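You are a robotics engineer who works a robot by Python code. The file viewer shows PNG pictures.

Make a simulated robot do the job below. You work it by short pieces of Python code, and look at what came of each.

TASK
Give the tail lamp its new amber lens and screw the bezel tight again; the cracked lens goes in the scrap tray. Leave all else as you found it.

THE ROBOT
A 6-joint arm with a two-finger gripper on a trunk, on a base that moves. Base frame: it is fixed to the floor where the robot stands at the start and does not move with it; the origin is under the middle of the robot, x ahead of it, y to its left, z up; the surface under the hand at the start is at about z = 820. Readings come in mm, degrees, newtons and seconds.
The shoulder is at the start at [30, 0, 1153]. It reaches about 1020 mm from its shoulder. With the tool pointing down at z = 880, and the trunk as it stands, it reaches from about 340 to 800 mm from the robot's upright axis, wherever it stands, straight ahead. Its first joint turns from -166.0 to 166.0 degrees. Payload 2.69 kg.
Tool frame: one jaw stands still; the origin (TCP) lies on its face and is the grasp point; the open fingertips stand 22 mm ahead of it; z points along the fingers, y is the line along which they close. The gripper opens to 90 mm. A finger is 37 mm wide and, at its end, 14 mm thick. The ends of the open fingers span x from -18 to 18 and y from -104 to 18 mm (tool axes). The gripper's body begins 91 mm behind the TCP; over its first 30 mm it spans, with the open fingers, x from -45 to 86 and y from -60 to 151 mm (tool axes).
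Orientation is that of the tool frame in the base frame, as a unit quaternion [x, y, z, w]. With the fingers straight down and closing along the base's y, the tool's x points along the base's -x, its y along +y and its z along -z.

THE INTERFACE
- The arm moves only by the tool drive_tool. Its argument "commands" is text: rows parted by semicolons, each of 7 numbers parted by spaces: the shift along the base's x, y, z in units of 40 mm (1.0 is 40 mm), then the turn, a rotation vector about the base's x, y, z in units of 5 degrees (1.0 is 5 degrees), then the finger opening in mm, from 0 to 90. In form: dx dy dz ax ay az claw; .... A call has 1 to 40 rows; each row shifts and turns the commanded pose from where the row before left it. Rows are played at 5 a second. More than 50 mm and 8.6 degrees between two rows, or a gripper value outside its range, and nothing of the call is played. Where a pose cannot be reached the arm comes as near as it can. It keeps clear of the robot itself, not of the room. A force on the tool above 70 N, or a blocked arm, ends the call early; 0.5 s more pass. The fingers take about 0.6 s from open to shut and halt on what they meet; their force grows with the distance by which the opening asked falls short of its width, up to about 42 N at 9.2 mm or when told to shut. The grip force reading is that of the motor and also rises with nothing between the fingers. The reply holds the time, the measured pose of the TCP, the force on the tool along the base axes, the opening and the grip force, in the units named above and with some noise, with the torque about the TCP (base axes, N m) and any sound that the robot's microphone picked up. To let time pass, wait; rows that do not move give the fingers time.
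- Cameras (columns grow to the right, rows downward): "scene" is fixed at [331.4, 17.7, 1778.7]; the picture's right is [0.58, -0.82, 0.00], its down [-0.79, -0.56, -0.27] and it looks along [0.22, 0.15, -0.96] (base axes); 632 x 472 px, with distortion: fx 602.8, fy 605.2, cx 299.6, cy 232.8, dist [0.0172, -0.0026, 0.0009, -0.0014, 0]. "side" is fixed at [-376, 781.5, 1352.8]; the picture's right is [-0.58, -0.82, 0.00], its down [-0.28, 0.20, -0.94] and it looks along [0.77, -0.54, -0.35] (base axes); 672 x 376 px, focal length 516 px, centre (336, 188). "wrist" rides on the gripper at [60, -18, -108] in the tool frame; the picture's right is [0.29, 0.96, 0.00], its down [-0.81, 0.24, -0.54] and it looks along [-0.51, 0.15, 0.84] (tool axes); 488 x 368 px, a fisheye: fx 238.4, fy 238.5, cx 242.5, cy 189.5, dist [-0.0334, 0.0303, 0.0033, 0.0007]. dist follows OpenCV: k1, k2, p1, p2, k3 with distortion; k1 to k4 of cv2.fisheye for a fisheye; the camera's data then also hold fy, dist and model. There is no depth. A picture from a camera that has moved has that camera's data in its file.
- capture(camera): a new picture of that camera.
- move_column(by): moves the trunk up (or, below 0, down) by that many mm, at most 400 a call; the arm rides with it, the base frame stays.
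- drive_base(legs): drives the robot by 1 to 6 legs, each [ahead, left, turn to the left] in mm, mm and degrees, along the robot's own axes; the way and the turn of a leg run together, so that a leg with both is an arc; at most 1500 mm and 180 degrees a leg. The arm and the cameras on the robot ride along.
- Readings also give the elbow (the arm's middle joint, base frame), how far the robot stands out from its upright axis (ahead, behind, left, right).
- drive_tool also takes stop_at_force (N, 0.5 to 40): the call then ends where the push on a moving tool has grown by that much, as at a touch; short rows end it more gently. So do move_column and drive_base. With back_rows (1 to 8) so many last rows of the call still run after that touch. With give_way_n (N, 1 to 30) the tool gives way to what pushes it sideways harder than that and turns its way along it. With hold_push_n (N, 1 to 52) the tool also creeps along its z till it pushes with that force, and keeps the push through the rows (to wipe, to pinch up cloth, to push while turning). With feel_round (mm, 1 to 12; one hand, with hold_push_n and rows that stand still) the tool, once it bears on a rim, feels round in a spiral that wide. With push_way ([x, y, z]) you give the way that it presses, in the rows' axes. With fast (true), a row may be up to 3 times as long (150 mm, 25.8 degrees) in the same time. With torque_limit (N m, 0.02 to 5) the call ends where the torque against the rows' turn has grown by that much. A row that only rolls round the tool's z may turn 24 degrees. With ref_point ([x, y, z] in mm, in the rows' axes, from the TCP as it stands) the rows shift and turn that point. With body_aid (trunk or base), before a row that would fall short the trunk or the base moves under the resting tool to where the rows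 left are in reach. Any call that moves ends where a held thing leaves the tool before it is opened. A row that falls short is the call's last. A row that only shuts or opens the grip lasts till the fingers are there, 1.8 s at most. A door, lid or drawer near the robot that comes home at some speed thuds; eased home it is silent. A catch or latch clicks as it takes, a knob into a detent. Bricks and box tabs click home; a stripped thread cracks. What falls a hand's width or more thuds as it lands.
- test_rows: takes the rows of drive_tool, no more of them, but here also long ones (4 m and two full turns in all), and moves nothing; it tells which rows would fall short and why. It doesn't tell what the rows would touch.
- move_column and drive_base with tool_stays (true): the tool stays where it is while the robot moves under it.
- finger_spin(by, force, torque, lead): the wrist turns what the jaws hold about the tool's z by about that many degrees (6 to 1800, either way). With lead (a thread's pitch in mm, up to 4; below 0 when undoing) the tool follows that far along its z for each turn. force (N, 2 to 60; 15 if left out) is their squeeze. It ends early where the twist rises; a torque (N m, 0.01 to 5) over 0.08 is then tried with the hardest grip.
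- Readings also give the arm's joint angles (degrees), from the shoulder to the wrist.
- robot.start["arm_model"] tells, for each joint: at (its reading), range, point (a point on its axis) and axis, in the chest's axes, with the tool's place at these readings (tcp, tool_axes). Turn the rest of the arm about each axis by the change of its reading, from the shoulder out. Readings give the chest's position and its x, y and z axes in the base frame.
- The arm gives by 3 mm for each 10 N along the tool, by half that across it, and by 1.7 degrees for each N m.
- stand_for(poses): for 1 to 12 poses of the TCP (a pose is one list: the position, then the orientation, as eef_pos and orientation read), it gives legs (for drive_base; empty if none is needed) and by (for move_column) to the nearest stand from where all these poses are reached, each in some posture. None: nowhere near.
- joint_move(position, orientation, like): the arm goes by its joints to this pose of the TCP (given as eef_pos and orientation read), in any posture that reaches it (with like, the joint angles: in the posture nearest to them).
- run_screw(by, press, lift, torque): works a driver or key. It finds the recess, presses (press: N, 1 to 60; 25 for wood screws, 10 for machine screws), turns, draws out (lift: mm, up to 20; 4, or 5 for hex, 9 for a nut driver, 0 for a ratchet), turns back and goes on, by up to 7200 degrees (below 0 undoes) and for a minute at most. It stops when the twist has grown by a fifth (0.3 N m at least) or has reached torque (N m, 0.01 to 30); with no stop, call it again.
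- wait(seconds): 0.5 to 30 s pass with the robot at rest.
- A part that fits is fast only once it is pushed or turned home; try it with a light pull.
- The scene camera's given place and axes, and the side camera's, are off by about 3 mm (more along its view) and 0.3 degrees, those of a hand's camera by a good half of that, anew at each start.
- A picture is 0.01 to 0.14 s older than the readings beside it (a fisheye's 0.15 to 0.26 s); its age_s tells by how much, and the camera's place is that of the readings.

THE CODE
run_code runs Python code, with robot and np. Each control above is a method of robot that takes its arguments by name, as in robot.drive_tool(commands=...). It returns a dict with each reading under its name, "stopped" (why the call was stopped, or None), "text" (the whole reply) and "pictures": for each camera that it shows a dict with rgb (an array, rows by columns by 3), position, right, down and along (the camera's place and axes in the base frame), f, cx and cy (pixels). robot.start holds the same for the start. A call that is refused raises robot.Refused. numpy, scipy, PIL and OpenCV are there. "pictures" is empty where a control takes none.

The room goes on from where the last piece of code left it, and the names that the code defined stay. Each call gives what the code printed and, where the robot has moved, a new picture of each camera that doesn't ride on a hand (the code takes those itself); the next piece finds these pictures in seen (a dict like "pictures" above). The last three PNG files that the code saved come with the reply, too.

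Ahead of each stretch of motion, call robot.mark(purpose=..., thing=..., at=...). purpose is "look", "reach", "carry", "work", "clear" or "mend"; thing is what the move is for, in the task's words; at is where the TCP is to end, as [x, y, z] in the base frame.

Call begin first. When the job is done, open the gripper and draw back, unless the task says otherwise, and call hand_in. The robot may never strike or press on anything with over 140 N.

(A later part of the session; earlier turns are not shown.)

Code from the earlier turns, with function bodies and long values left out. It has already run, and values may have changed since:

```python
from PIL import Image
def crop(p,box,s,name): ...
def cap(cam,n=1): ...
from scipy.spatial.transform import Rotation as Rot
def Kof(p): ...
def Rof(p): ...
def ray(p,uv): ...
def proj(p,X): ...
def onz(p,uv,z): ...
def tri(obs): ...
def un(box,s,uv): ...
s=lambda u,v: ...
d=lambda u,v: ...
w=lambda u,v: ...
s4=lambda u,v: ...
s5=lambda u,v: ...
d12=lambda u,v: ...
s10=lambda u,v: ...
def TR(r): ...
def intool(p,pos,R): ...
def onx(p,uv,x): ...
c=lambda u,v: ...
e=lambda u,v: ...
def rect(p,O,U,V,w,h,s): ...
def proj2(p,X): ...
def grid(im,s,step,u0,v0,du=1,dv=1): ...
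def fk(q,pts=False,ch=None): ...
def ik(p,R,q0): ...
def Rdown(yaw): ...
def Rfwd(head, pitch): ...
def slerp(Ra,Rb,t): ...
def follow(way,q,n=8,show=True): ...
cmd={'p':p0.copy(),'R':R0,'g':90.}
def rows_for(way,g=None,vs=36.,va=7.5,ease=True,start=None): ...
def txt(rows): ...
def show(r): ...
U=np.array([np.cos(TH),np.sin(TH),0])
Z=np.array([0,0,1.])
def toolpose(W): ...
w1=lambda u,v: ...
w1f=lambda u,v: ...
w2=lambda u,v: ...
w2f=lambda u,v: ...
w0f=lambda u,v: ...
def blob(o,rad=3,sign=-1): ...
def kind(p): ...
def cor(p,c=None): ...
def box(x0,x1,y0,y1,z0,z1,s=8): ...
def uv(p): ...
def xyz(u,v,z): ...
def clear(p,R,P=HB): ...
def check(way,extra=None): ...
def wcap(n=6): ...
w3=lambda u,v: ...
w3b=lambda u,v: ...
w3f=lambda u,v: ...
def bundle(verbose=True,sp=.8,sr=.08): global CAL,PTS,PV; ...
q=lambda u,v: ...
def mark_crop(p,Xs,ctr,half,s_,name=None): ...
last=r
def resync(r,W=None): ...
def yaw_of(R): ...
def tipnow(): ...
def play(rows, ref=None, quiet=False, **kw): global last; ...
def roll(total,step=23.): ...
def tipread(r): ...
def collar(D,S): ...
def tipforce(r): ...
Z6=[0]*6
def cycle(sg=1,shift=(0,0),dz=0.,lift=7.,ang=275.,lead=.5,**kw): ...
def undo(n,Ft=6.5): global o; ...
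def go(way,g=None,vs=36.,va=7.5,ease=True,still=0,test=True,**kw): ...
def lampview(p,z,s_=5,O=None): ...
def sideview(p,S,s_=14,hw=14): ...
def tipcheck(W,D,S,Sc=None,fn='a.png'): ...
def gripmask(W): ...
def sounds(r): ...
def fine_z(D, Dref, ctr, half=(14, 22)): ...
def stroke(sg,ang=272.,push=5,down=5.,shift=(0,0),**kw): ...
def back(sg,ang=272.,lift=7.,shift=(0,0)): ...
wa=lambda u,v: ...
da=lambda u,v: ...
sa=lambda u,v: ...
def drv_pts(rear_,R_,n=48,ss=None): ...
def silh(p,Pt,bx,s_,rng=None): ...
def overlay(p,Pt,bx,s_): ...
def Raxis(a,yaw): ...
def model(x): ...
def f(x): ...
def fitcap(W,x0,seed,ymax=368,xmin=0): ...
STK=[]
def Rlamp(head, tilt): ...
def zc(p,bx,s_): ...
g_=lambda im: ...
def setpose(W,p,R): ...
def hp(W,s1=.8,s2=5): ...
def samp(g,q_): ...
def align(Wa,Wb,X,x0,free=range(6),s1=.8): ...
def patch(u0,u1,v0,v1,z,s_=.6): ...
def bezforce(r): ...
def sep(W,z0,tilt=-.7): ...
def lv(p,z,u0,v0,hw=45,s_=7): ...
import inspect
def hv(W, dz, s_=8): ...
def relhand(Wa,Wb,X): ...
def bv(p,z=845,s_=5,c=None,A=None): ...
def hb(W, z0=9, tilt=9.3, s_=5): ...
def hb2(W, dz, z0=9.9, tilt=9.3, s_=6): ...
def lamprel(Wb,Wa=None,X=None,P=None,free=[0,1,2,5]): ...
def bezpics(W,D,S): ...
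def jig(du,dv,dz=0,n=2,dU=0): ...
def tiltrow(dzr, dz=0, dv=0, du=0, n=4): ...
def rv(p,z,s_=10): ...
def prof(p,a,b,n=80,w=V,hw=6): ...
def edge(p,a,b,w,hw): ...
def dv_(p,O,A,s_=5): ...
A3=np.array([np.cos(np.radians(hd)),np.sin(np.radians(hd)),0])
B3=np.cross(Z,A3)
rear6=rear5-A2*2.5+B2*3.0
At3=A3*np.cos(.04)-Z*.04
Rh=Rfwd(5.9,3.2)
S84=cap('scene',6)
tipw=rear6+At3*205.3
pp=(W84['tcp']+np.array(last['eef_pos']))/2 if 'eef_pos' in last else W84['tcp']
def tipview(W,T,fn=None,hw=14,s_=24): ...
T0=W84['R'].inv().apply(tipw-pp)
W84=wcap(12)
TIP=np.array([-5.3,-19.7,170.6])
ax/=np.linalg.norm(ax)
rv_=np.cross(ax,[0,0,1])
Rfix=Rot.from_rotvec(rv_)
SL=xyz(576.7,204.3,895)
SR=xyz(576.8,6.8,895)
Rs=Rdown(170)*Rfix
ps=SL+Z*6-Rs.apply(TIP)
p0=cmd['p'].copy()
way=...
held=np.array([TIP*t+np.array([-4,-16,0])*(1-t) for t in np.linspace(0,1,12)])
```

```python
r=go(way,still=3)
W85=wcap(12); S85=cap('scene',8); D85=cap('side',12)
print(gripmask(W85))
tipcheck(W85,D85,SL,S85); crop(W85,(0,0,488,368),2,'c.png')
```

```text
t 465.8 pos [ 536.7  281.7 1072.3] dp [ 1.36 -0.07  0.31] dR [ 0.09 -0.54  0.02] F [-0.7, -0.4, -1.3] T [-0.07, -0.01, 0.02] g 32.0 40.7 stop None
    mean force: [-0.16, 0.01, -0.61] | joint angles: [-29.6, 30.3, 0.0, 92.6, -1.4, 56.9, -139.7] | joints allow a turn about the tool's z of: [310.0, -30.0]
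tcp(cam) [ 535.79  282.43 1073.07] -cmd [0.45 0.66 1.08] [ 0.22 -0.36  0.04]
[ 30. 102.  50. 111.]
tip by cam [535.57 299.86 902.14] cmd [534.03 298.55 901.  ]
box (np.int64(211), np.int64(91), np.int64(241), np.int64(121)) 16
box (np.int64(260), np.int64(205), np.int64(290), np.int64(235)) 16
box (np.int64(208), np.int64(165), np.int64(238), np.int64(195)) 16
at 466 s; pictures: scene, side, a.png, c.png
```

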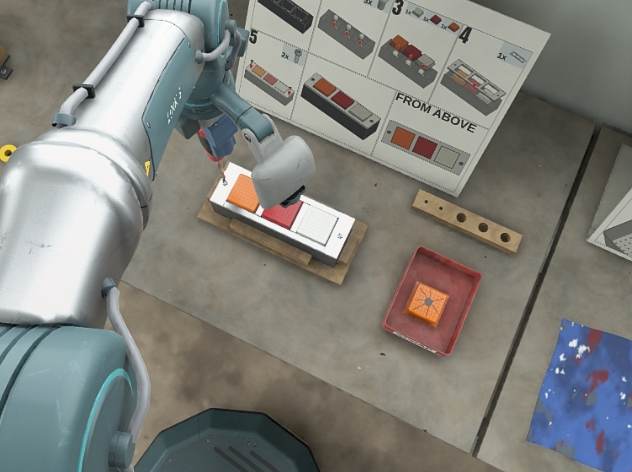

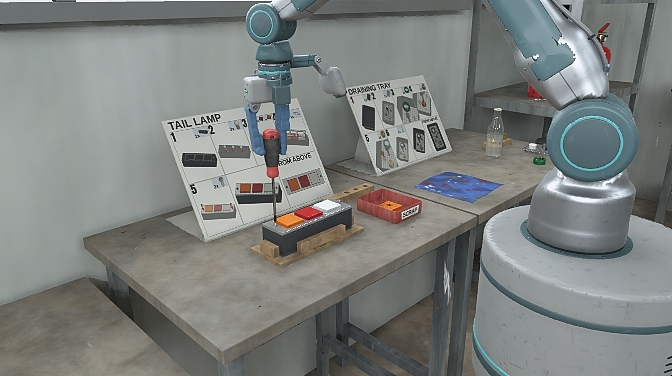

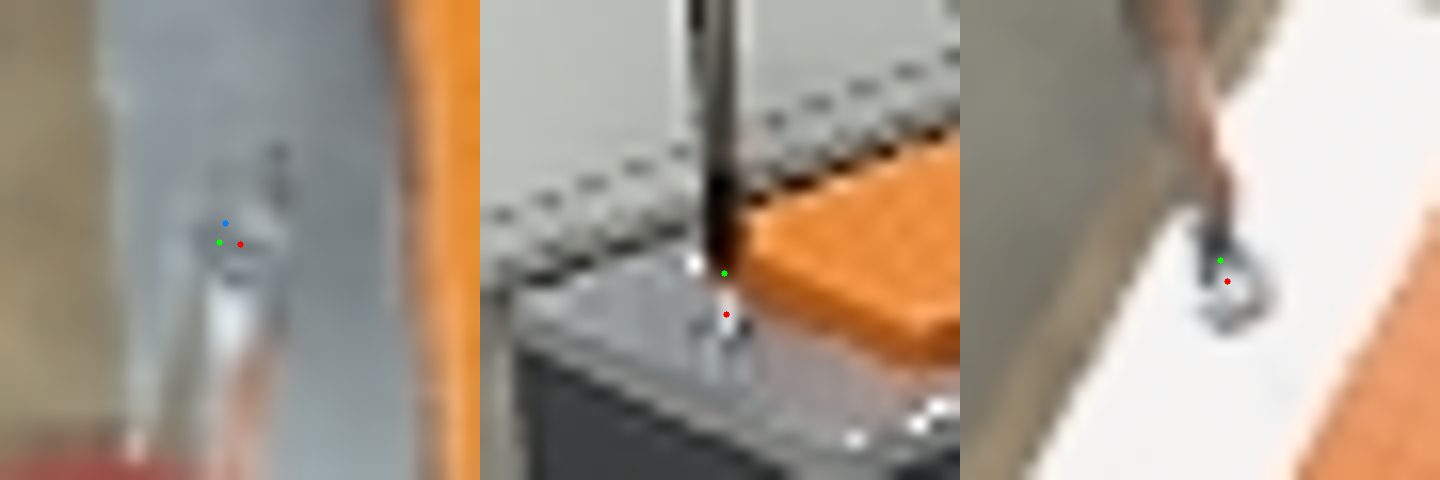

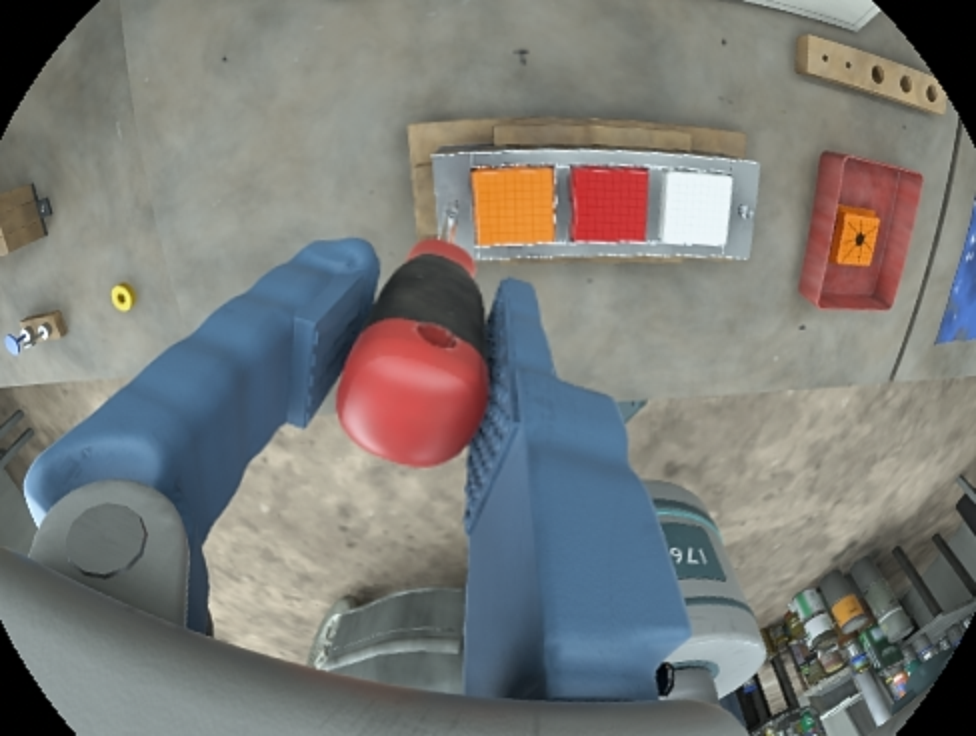

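```python
q_=intool(cor(W85),W85['tcp'],W85['R']); b_=onz(q_,(225.2,106.3),163.5); print(b_)
TIP=np.array([b_[0]-.05,b_[1]-.1,170.6]); print(TIP,tipnow())
robot.mark(purpose="work",thing="left bezel screw",at=(cmd['p']-Z*11).round().tolist())
STK=[]
r,dz=stroke(-1,270,push=5,down=6.5,torque_limit=.25)
print(r['stopped'],r['joint angles'])
W,D=STK[-1][1],STK[-1][2]; tipcheck(W,D,SL,cap('scene',4))
```

```text
[ -4.09 -18.36 163.5 ]
[ -4.14 -18.46 170.6 ] [534.96 297.12 901.03]
t 473.7 tip [534.35 299.5  893.18] F [-0.06  1.65  4.98] Tz 0.0 rise 0.0 grip [ 31. 101.  50. 153.] 31.5 []
None [-29.7, 32.9, 0.0, 89.6, 0.3, 56.1, 129.7]
tip by cam [534.24 299.11 893.72] cmd [534.96 297.12 892.82]
box (np.int64(210), np.int64(91), np.int64(240), np.int64(121)) 16
box (np.int64(260), np.int64(205), np.int64(290), np.int64(235)) 16
box (np.int64(208), np.int64(165), np.int64(238), np.int64(195)) 16
at 474 s; pictures: scene, side, a.png
```

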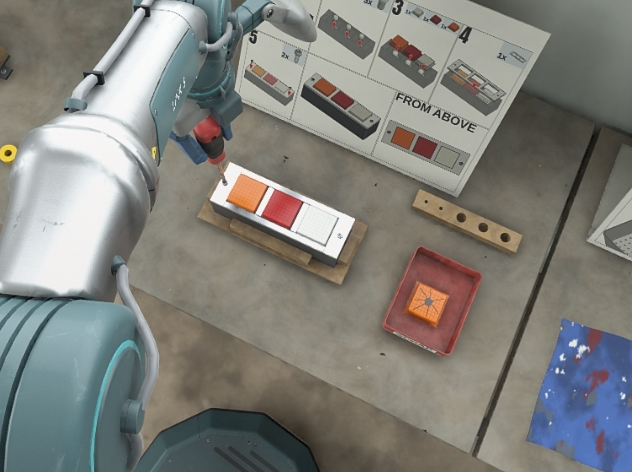

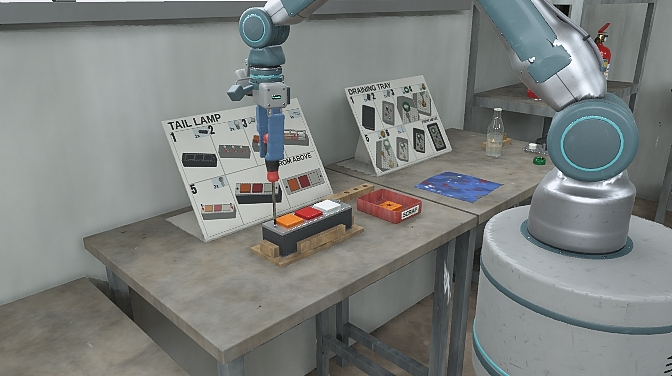

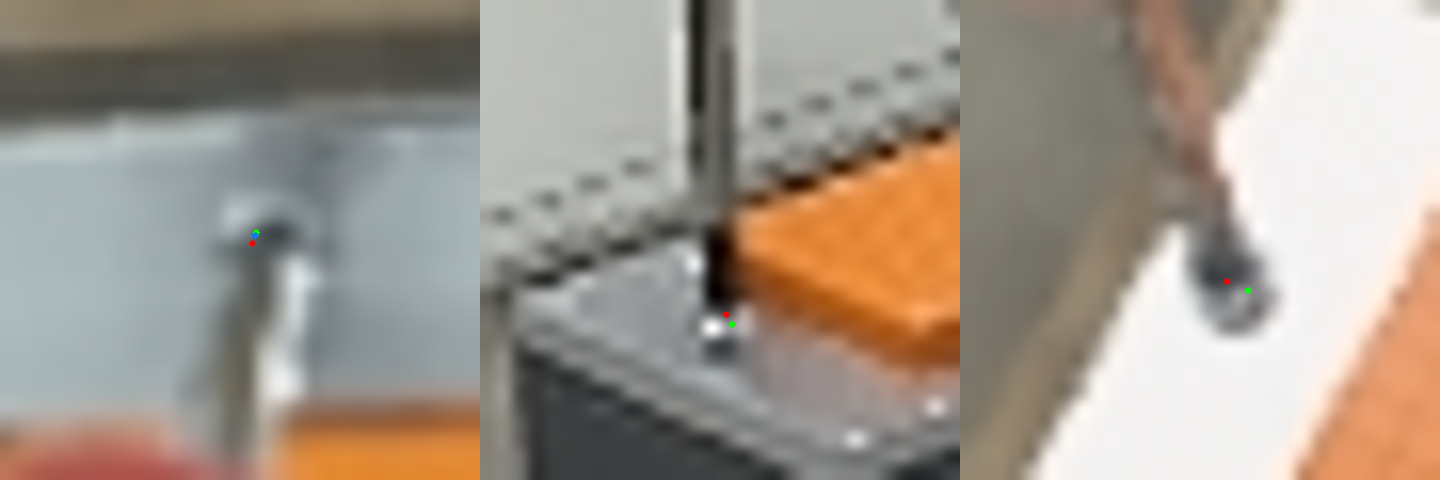

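```python
for i,sh in enumerate([(-.3,.7),(0,0)]):
    r=back(-1,272 if i else 271,lift=6.5,shift=sh)
    if r['stopped']: break
    r,dz=stroke(-1,272,push=5,down=6.0,torque_limit=.25)
    if r['stopped']: break
W,D=STK[-1][1],STK[-1][2]; tipcheck(W,D,SL,cap('scene',4)); crop(W,(0,0,488,368),1.5,'c.png')
```

```text
t 485.8 tip [533.77 299.36 893.  ] F [-1.58  0.82  5.  ] Tz -0.04 rise -0.1 grip [ 31. 101.  50. 153.] 31.5 []
t 497.8 tip [534.18 299.62 893.45] F [-0.2   1.41  5.44] Tz -0.03 rise -0.45 grip [ 30. 101.  50. 153.] 31.5 []
tip by cam [533.74 299.46 893.85] cmd [534.66 297.82 893.1 ]
box (np.int64(211), np.int64(91), np.int64(241), np.int64(121)) 16
box (np.int64(260), np.int64(205), np.int64(290), np.int64(235)) 16
box (np.int64(208), np.int64(165), np.int64(238), np.int64(195)) 16
at 498 s; pictures: scene, side, a.png, c.png
```

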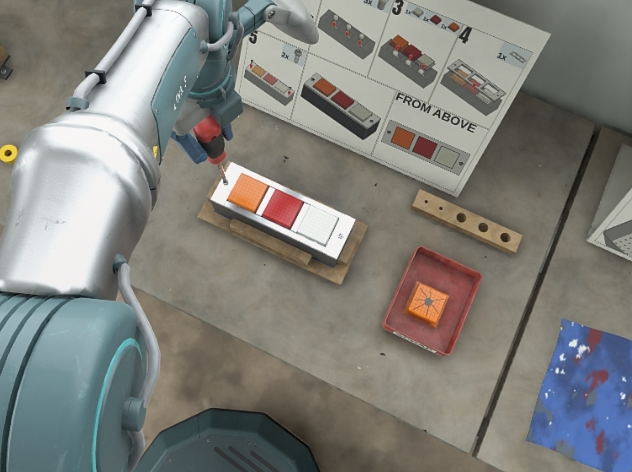

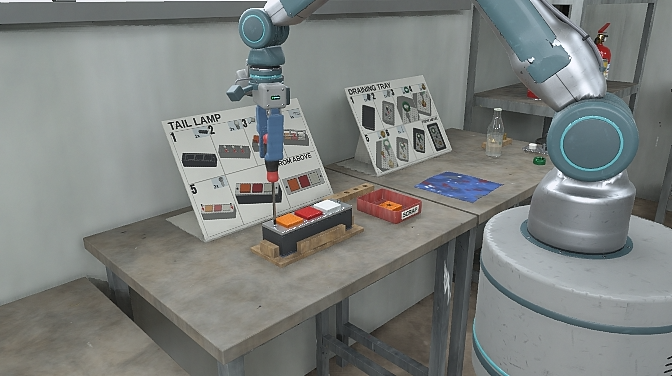

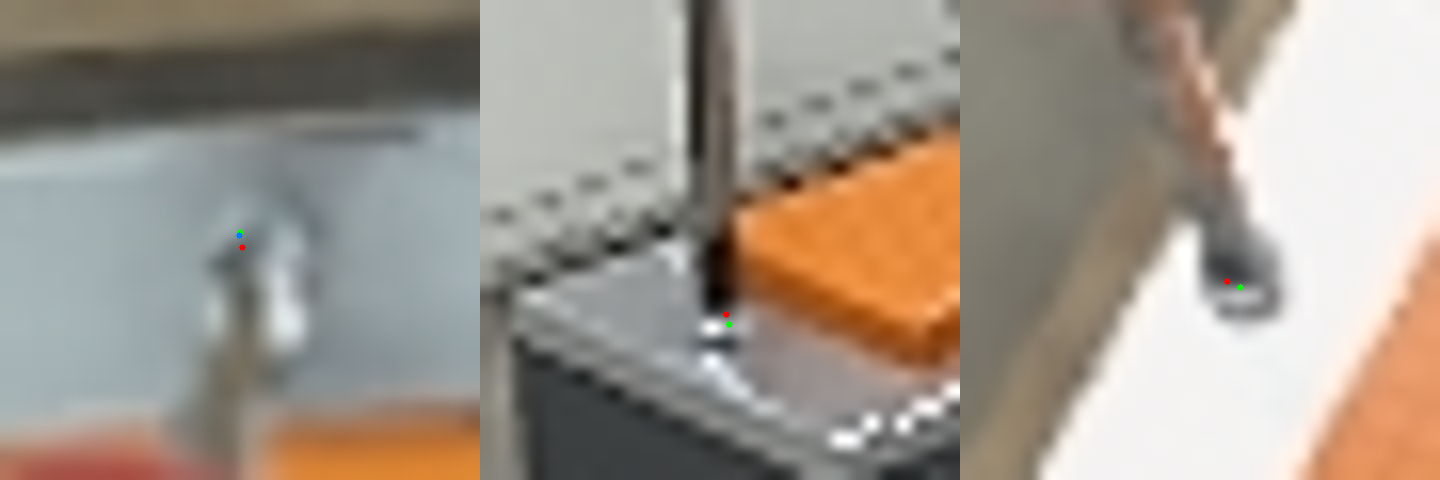

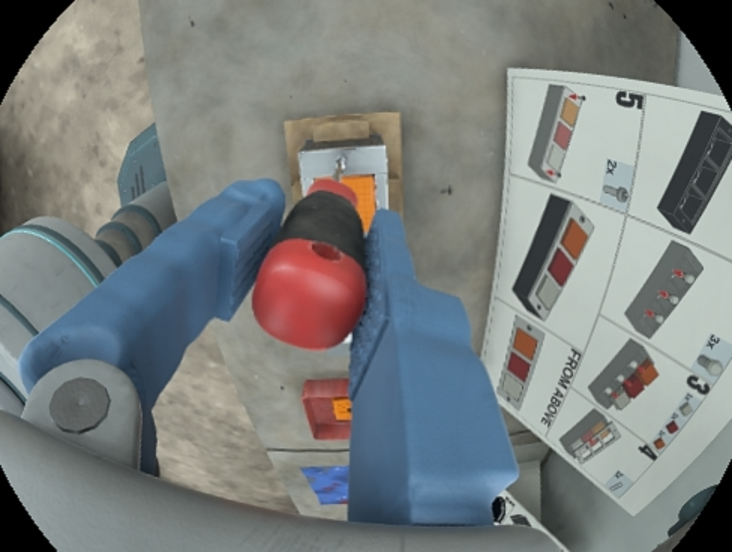

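```python
for i,sh in enumerate([(-.4,.6),(0,0),(0,0)]):
    r=back(-1,272,lift=6.5,shift=sh)
    if r['stopped']: break
    r,dz=stroke(-1,272,push=6,down=6.2,torque_limit=.25)
    if r['stopped'] or dz>0.5: break
W,D=STK[-1][1],STK[-1][2]; tipcheck(W,D,SL,cap('scene',4)); print(r['stopped'],r['joint angles'])
```

```text
t 509.9 tip [534.03 300.51 892.91] F [-0.41  1.35  6.35] Tz 0.0 rise -1.49 grip [ 30. 101.  50. 153.] 31.5 []
t 521.8 tip [536.02 300.73 894.29] F [-0.12  0.35  6.27] Tz -0.01 rise 1.29 grip [ 30. 101.  50. 153.] 31.5 []
tip by cam [536.58 299.8  894.13] cmd [534.26 298.42 893.94]
box (np.int64(208), np.int64(91), np.int64(238), np.int64(121)) 16
box (np.int64(260), np.int64(205), np.int64(290), np.int64(235)) 16
box (np.int64(208), np.int64(165), np.int64(238), np.int64(195)) 16
None [-29.7, 33.3, 0.0, 88.7, 0.2, 56.8, 130.6]
at 522 s; pictures: scene, side, a.png
```

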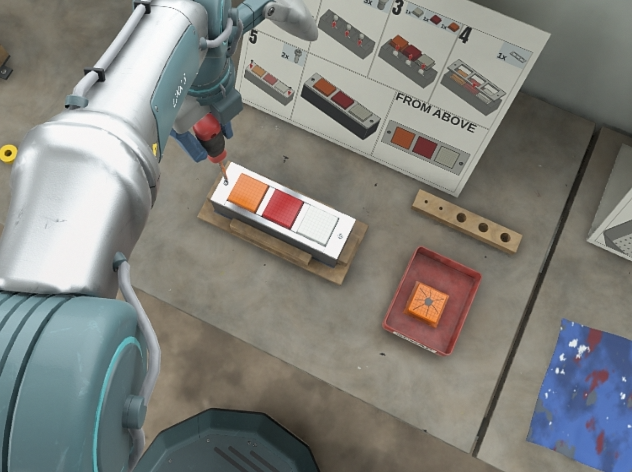

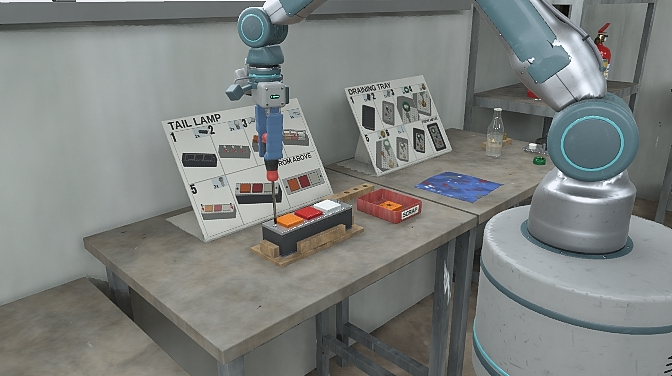

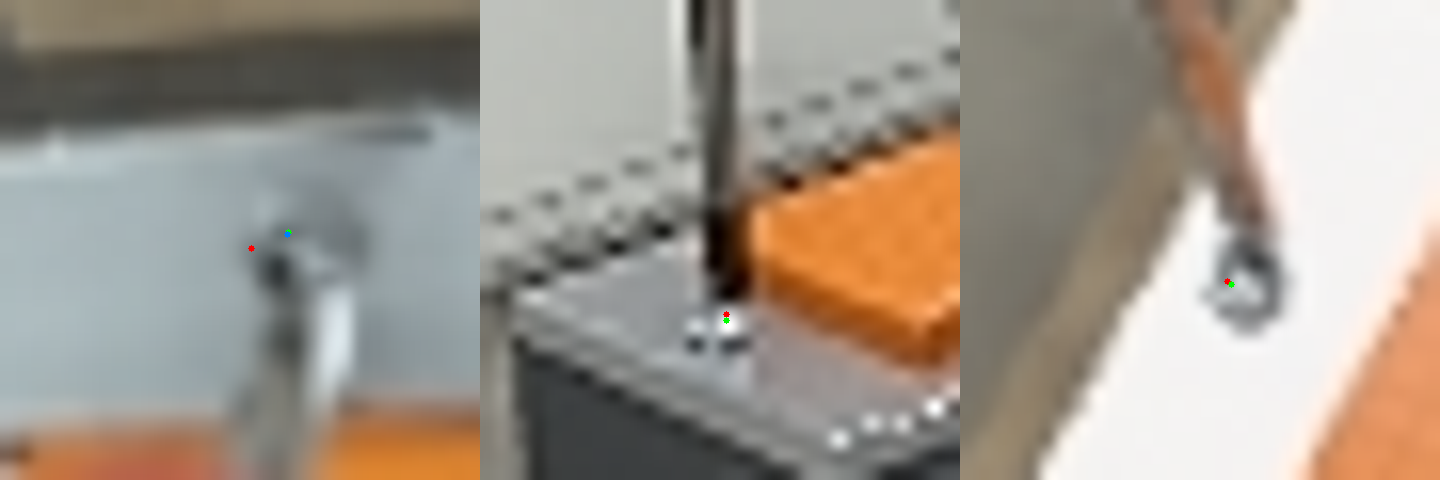

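```python
r=back(-1,272,lift=3.5,shift=(.6,-.7))
robot.wait(seconds=.5)
W86=wcap(12); S86=cap('scene',10); D86=cap('side',12)
tipcheck(W86,D86,SL,S86)
def redness(W):
    a=W['rgb'].astype(np.float32); return (a[...,0]-a[...,1])/(a[...,0]+a[...,1]+1)
def hpos(W):
    m=redness(W); o=[]
    for (x0,x1,y0,y1,axis) in ((212,218,114,125,0),(226,232,118,129,0),(200,212,226,240,0),(162,176,196,206,1),(238,248,188,198,1)):
        y=m[y0:y1,x0:x1].mean(1-axis); lo,hi=y[:2].mean(),y[-2:].mean(); f=(y-lo)/(hi-lo)
        o.append(round((y0 if axis==0 else x0)+float((1-f).sum()),2))
    return o
for nm,W in [('84',W84),('85',W85)]+[('s%d'%i,s_[1]) for i,s_ in enumerate(STK)]+[('86',W86)]: print(nm,hpos(W))
Image.fromarray(np.hstack([zc(W,(200,95,245,140),7) for W in (W84,W85,STK[3][1],STK[4][1],W86)])).save('b.png')
```

```text
tcp(cam) [ 538.74  283.93 1066.79] -cmd [ 3.23  1.55 -1.61] [-0.16 -0.22  0.24]
tip by cam [538.7  298.81 895.79] cmd [534.86 297.72 897.44]
box (np.int64(210), np.int64(94), np.int64(240), np.int64(124)) 16
box (np.int64(260), np.int64(205), np.int64(290), np.int64(235)) 16
box (np.int64(208), np.int64(165), np.int64(238), np.int64(195)) 16
84 [119.06, 123.44, 234.4, 168.21, 244.37]
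85 [119.4, 123.42, 233.07, 165.98, 244.22]
s0 [118.27, 121.82, 232.97, 168.21, 243.94]
s1 [118.51, 121.83, 232.95, 168.17, 244.0]
s2 [118.83, 122.14, 232.85, 168.05, 244.0]
s3 [119.44, 122.31, 232.54, 168.0, 244.03]
s4 [118.71, 123.15, 232.04, 167.97, 244.11]
86 [120.83, 124.17, 232.34, 165.67, 244.25]
at 526 s; pictures: scene, side, a.png, b.png
```

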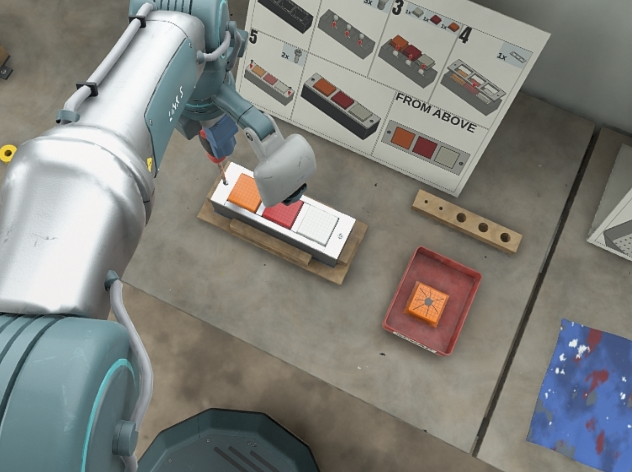

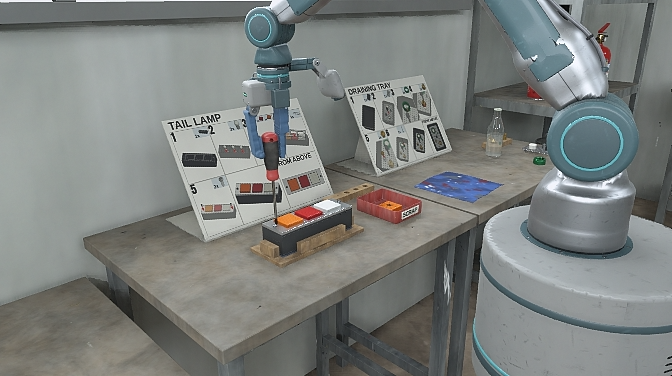

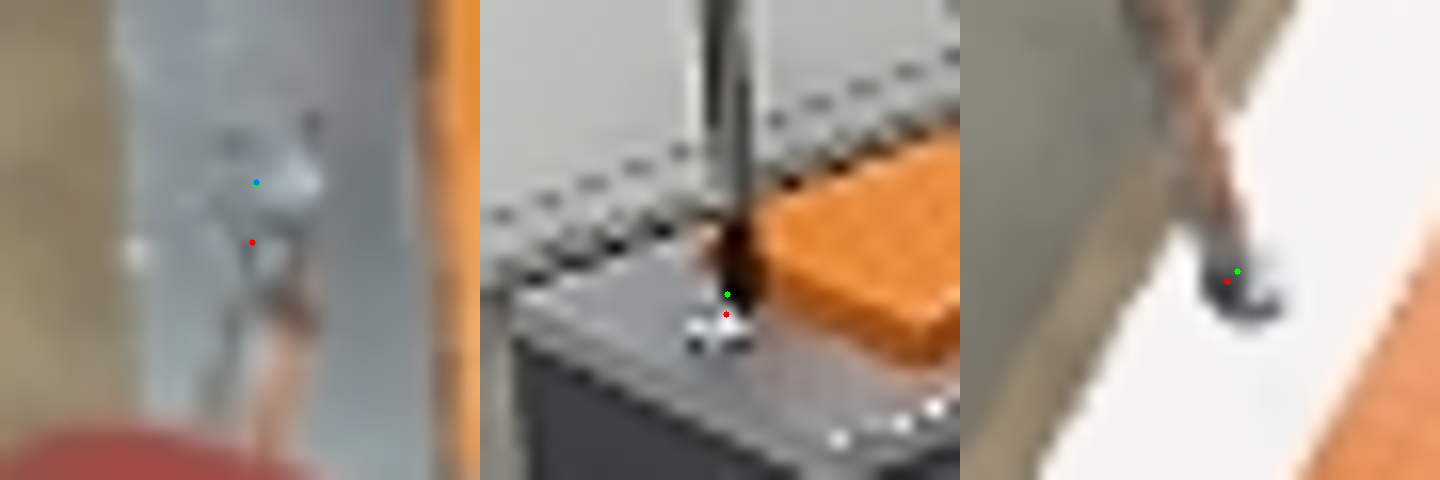

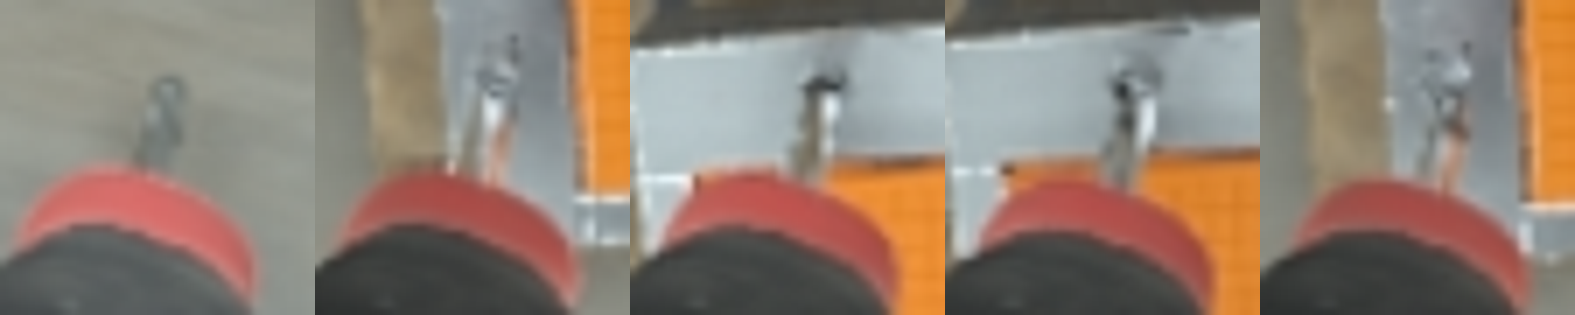

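```python
def retip(Tn,c0=(-4.2,-16.1,0)):
    global TIP,Rfix
    TIP=np.array(Tn,float); ax=TIP-np.array(c0); ax/=np.linalg.norm(ax); Rfix=Rot.from_rotvec(np.cross(ax,[0,0,1]))
    a=cmd['R'].apply(ax); return np.degrees(np.cross(a,-Z))
w_=retip([-7.5,-15.7,170.6]); print(w_,tipnow())
r=play([np.r_[1.2,1.3,.5,w_/2]]*2+[Z6]*3)
W87=wcap(12); S87=cap('scene',10); D87=cap('side',12)
SL=np.array([535.3,299.4,894]); tipcheck(W87,D87,SL,S87)
```

```text
[ 1.14 -0.93  0.  ] [531.11 295.52 897.47]
t 527.4 pos [ 536.2  281.8 1066.8] dp [ 1.06  0.23 -2.35] dR [ 0.04 -0.26  0.29] F [0.8, -0.2, 0.1] T [0.0, -0.02, -0.01] g 31.5 40.1 stop None
    mean force: [-0.03, 0.31, -0.91] | joint angles: [-29.4, 30.2, 0.0, 93.8, -0.9, 54.6, -141.4] | joints allow a turn about the tool's z of: [310.0, -30.0]
tcp(cam) [ 537.32  281.53 1068.28] -cmd [ 2.18 -0.03 -0.87] [ 0.07 -0.12  0.32]
tip by cam [535.96 298.28 897.62] cmd [533.51 298.12 898.47]
box (np.int64(211), np.int64(93), np.int64(241), np.int64(123)) 16
box (np.int64(259), np.int64(205), np.int64(289), np.int64(235)) 16
box (np.int64(209), np.int64(164), np.int64(239), np.int64(194)) 16
at 527 s; pictures: scene, side, a.png
```

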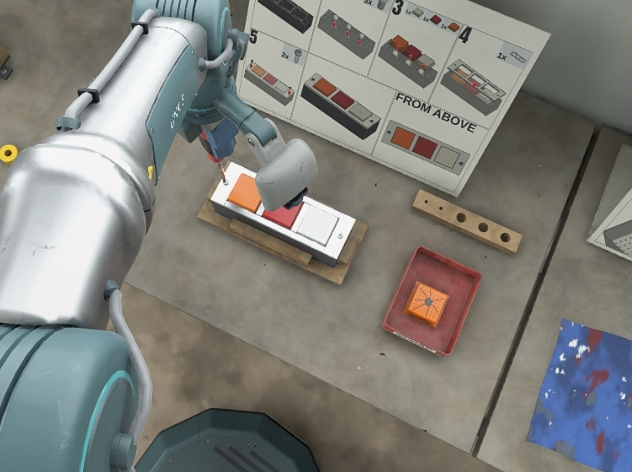

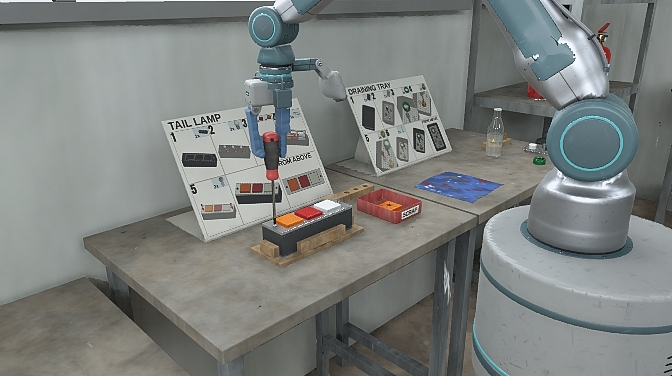

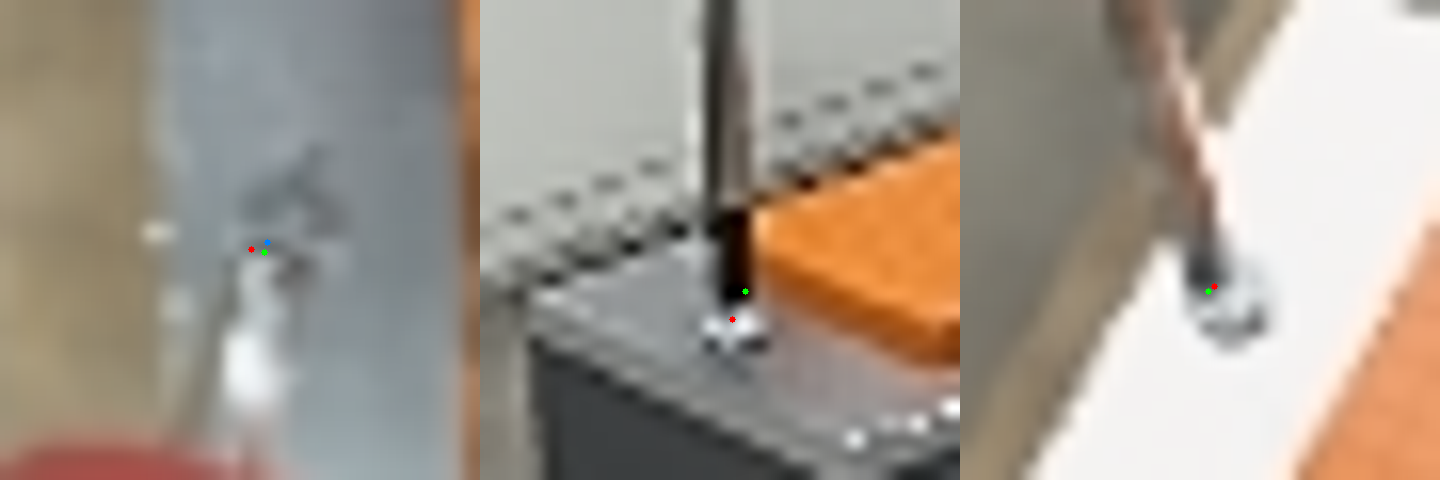

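```python
r,dz=stroke(-1,272,push=6,down=5.5,shift=(1.5,-.6),torque_limit=.25)
W,D=STK[-1][1],STK[-1][2]; tipcheck(W,D,SL,cap('scene',6)); print(r['stopped'],r['joint angles'],hpos(W))
```

```text
t 535.4 tip [535.9  300.38 891.32] F [-0.13  1.03  6.4 ] Tz -0.05 rise -2.1 grip [ 30. 101.  50. 153.] 31.5 []
tip by cam [535.59 300.12 892.35] cmd [535.01 297.52 891.24]
box (np.int64(212), np.int64(94), np.int64(242), np.int64(124)) 16
box (np.int64(259), np.int64(205), np.int64(289), np.int64(235)) 16
box (np.int64(209), np.int64(164), np.int64(239), np.int64(194)) 16
None [-29.1, 33.8, 0.0, 88.5, 2.0, 56.8, 129.0] [121.61, 122.83, 231.37, 167.84, 244.11]
at 535 s; pictures: scene, side, a.png
```

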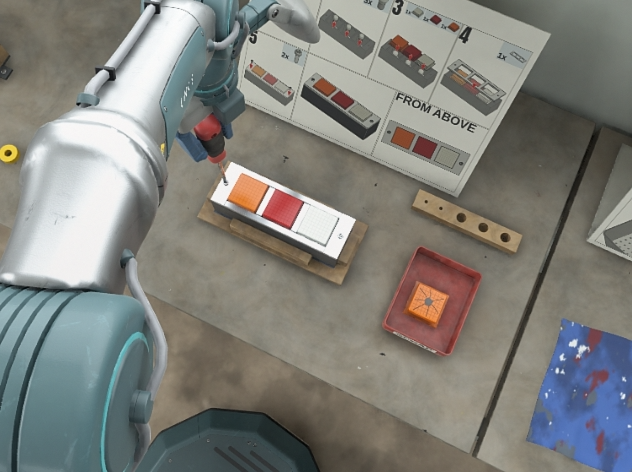

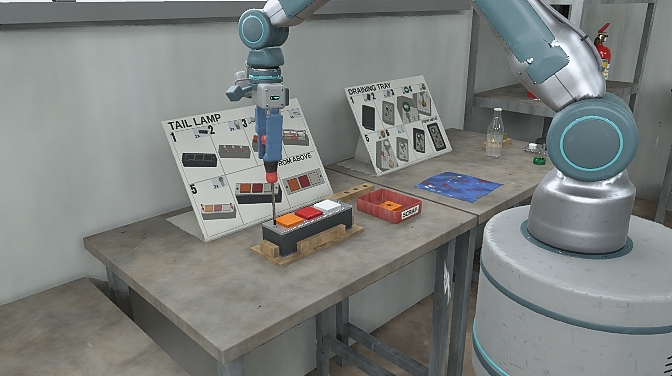

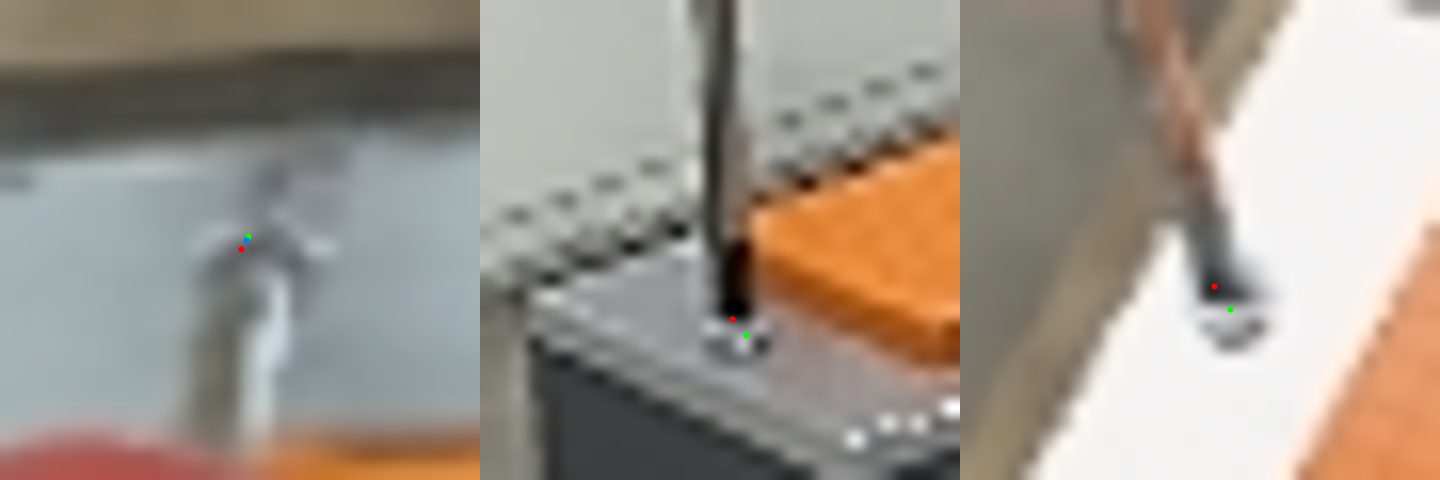

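```python
def back2(ang=272.,lift=6.5,shift=(0,0),tilt=np.zeros(3)):
    return play([[0,0,lift*.6,0,0,0],np.r_[shift[0],shift[1],lift*.4,tilt],Z6]+roll(ang,20)+[Z6]*2,fast=True,quiet=True)
def aimpics(S,fn='a.png'):
    global Wa_,Sa_,Da_
    Wa_=cap('wrist',10); Wa_['tcp'],Wa_['R']=toolpose(Wa_); Sa_=cap('scene',10); Da_=cap('side',10)
    # vertical planes through the screw, seen square from each camera: true aim = shaft on the centre line
    L=[]
    for p in (Wa_,Da_,Sa_):
        d=S-cor(p)['position']; h=np.cross(d,Z); h/=np.linalg.norm(h); up=np.cross(h,d); up/=np.linalg.norm(up)
        im=rect(cor(p),S-h*12+up*26,h,-up,24,36,18); L.append(grid(im,18,2,-12,26,1,-1)); print('right',h.round(2),end=' ')
    Image.fromarray(np.hstack(L)).save(fn); print(hpos(Wa_),'tip cam',Wa_['tcp']+Wa_['R'].apply(TIP),'cmd',tipnow())
aimpics(SL,'b.png')
r=back2(shift=(.7,0))
aimpics(SL)
```

```text
right [-0.97  0.23  0.  ] right [-0.47 -0.88  0.  ] right [ 0.81 -0.59  0.  ] [121.59, 122.8, 231.37, 167.84, 244.1] tip cam [535.59 300.12 892.35] cmd [535.01 297.52 891.24]
right [ 0.17  0.98 -0.  ] right [-0.47 -0.88  0.  ] right [ 0.81 -0.59  0.  ] [121.73, 124.81, 231.9, 165.7, 244.17] tip cam [538.58 297.67 896.54] cmd [535.71 297.52 897.74]
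at 540 s; pictures: scene, side, b.png, a.png
```

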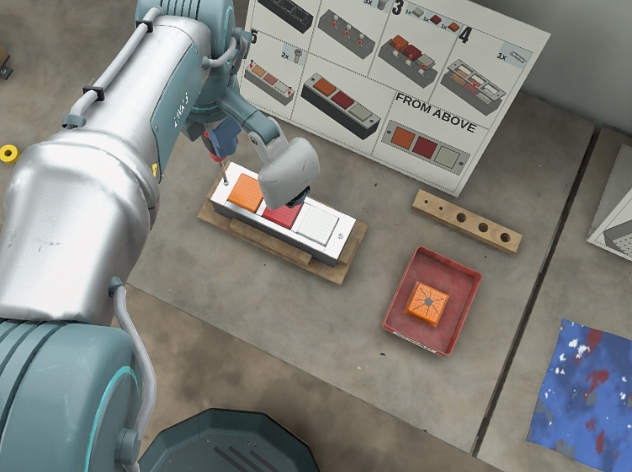

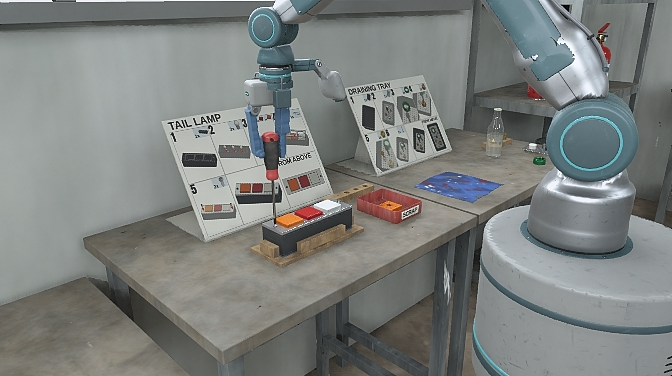

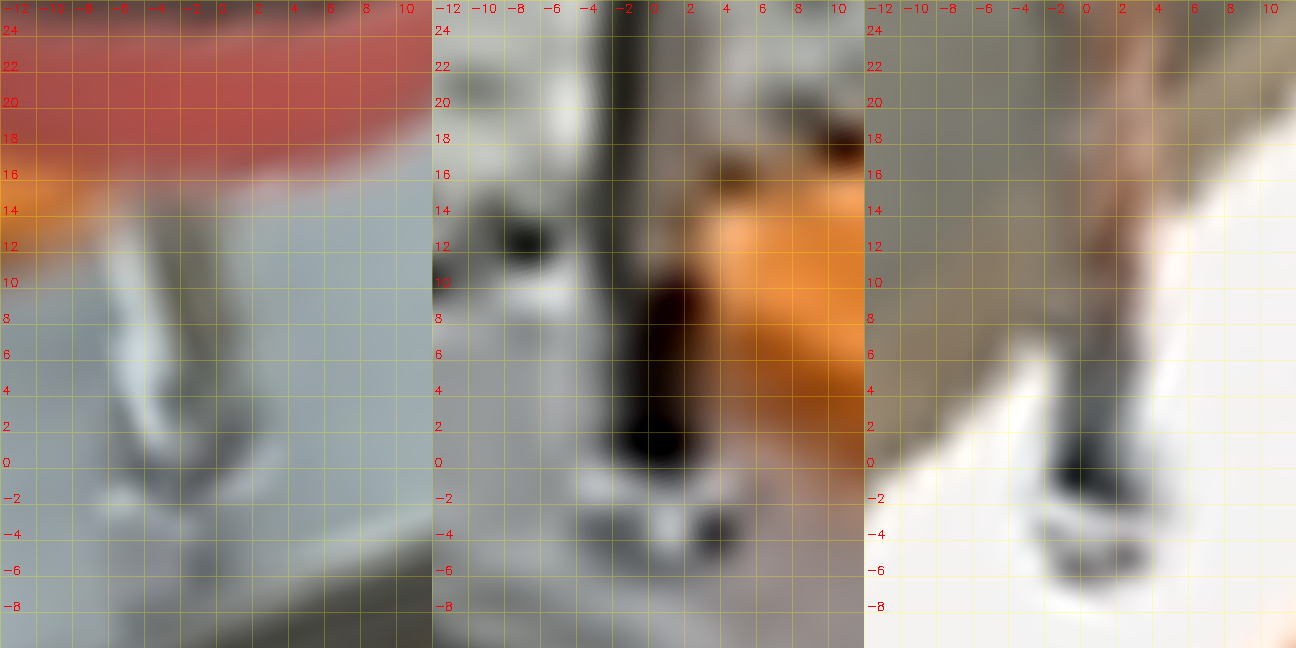

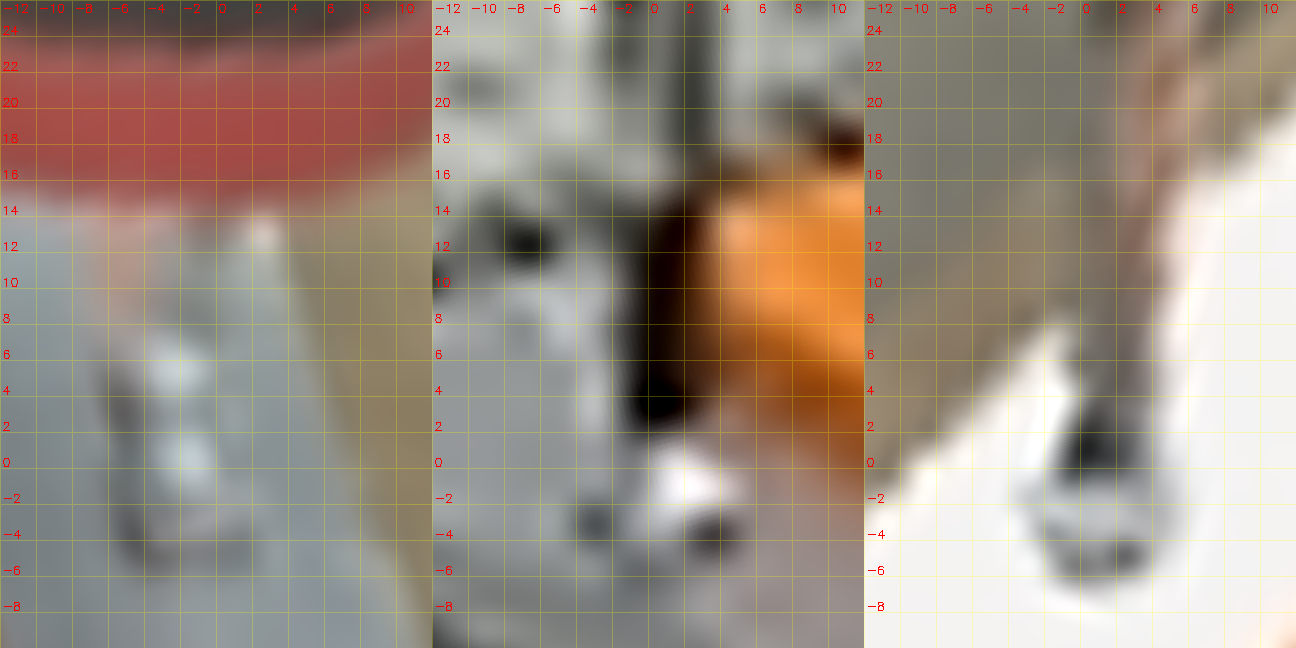

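```python
def corr(a,b,S):
    H=[]
    for p in (Da_,Sa_):
        d=S-cor(p)['position']; h=np.cross(d,Z); H.append(h[:2]/np.linalg.norm(h))
    return -np.linalg.solve(np.array(H),[a,b])
sh=corr(.7,.8,SL); print(sh)
r,dz=stroke(-1,272,push=6,down=6.2,shift=sh,torque_limit=.25)
print(r['stopped'],r['joint angles']); aimpics(SL,'b.png')
if not r['stopped']:
    r=back2(shift=(.3,0)); aimpics(SL)
```

```text
[-0.3   0.95]
STOP stopped in row 16: the torque grew by the amount asked; the commanded pose is now the measured one
t 544.8 tip [536.86 296.99 891.02] F [0.08 1.   0.1 ] Tz 0.0 rise -4.75 grip [ 30.   101.41  50.   111.  ] 30.9 ['stopped in row 16: the torque grew by the amount asked; the commanded pose is now the measured one']
stopped in row 16: the torque grew by the amount asked; the commanded pose is now the measured one [-32.2, 32.1, 0.0, 91.5, -0.9, 57.8, -16.6]
right [ 0.78 -0.62  0.  ] right [-0.47 -0.88  0.  ] right [ 0.81 -0.59  0.  ] [122.02, 124.43, 234.71, 168.57, 244.28] tip cam [536.58 296.52 891.61] cmd [536.86 296.99 890.94]
at 545 s; pictures: scene, side, b.png
```

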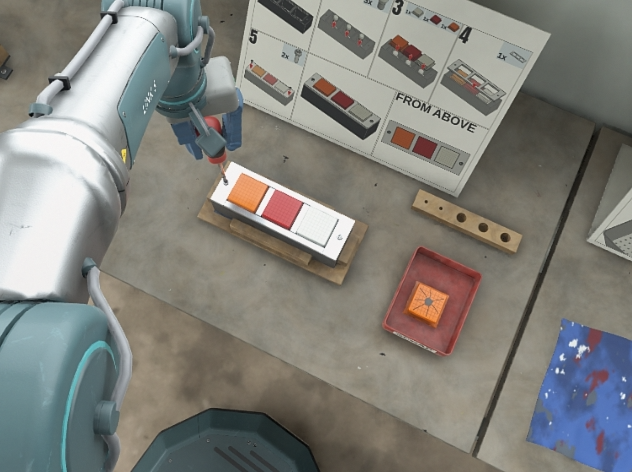

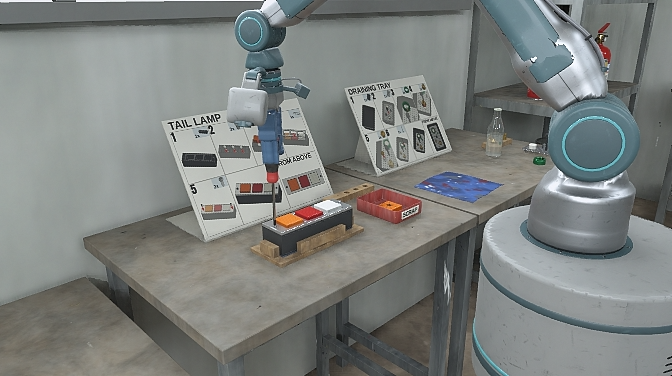

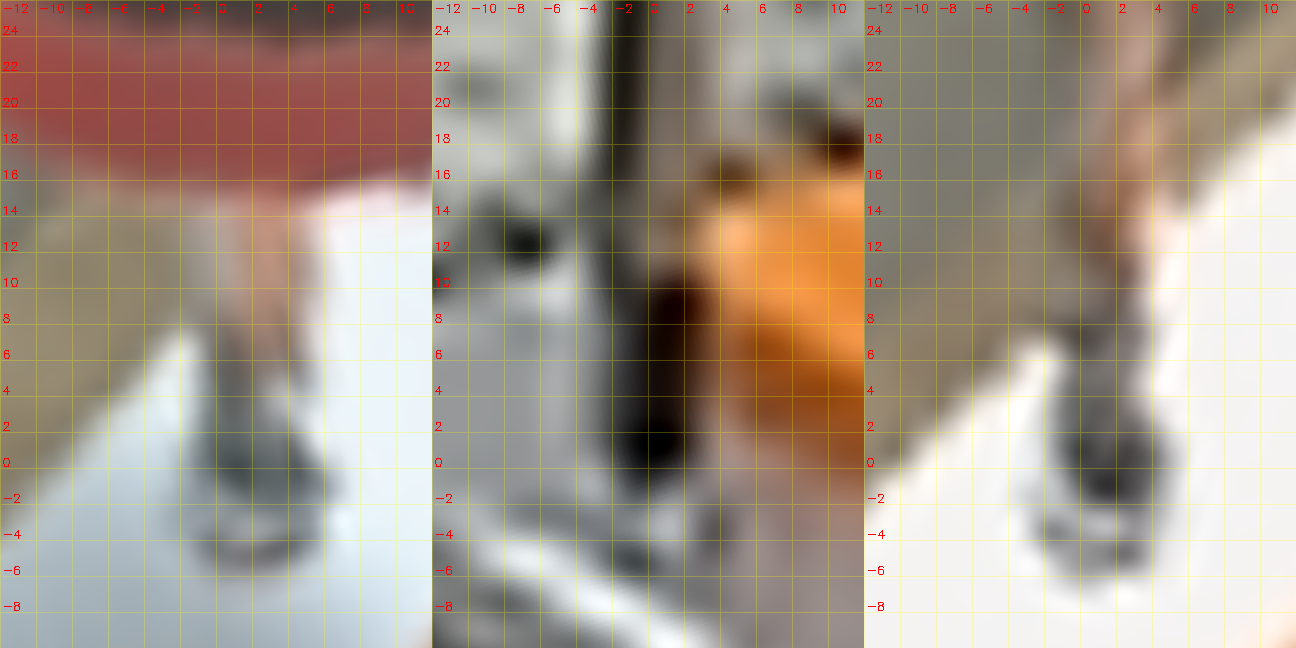

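```python
Image.fromarray(np.hstack([zc(W,(150,90,270,250),4) for W in (W85,STK[-2][1],Wa_)])).save('a.png')
print(r['text'])
```

```text
t: 544.8
eef_pos: [523.4, 306.8, 1061.1]
orientation: [-0.417, 0.909, -0.009, -0.014]
contact_force: [-0.8, 0.9, -1.0]
ft_torque: [0.18, 0.0, 0.0]
gripper_width: 30.9
finger_force: 37.2
joint angles: [-32.2, 32.1, 0.0, 91.5, -0.9, 57.8, -16.6]
elbow: [241.4, 132.8, 1475.6]
joints allow a turn about the tool's z of: [180.0, -150.0]
trunk travel left (down, up): [-222.0, 318.0]
robot x, y, heading: [2.4, 1.8, -0.2]
stands out: [587.0, 270.0, 451.0, 270.0]
chest position: [3.4, 1.7, 1152.8]
chest axes: [[1.0, 0.0, -0.003], [0.0, 1.0, -0.0017], [0.003, 0.0017, 1.0]]
stopped in row 16: the torque grew by the amount asked; the commanded pose is now the measured one
at 545 s; pictures: a.png
```

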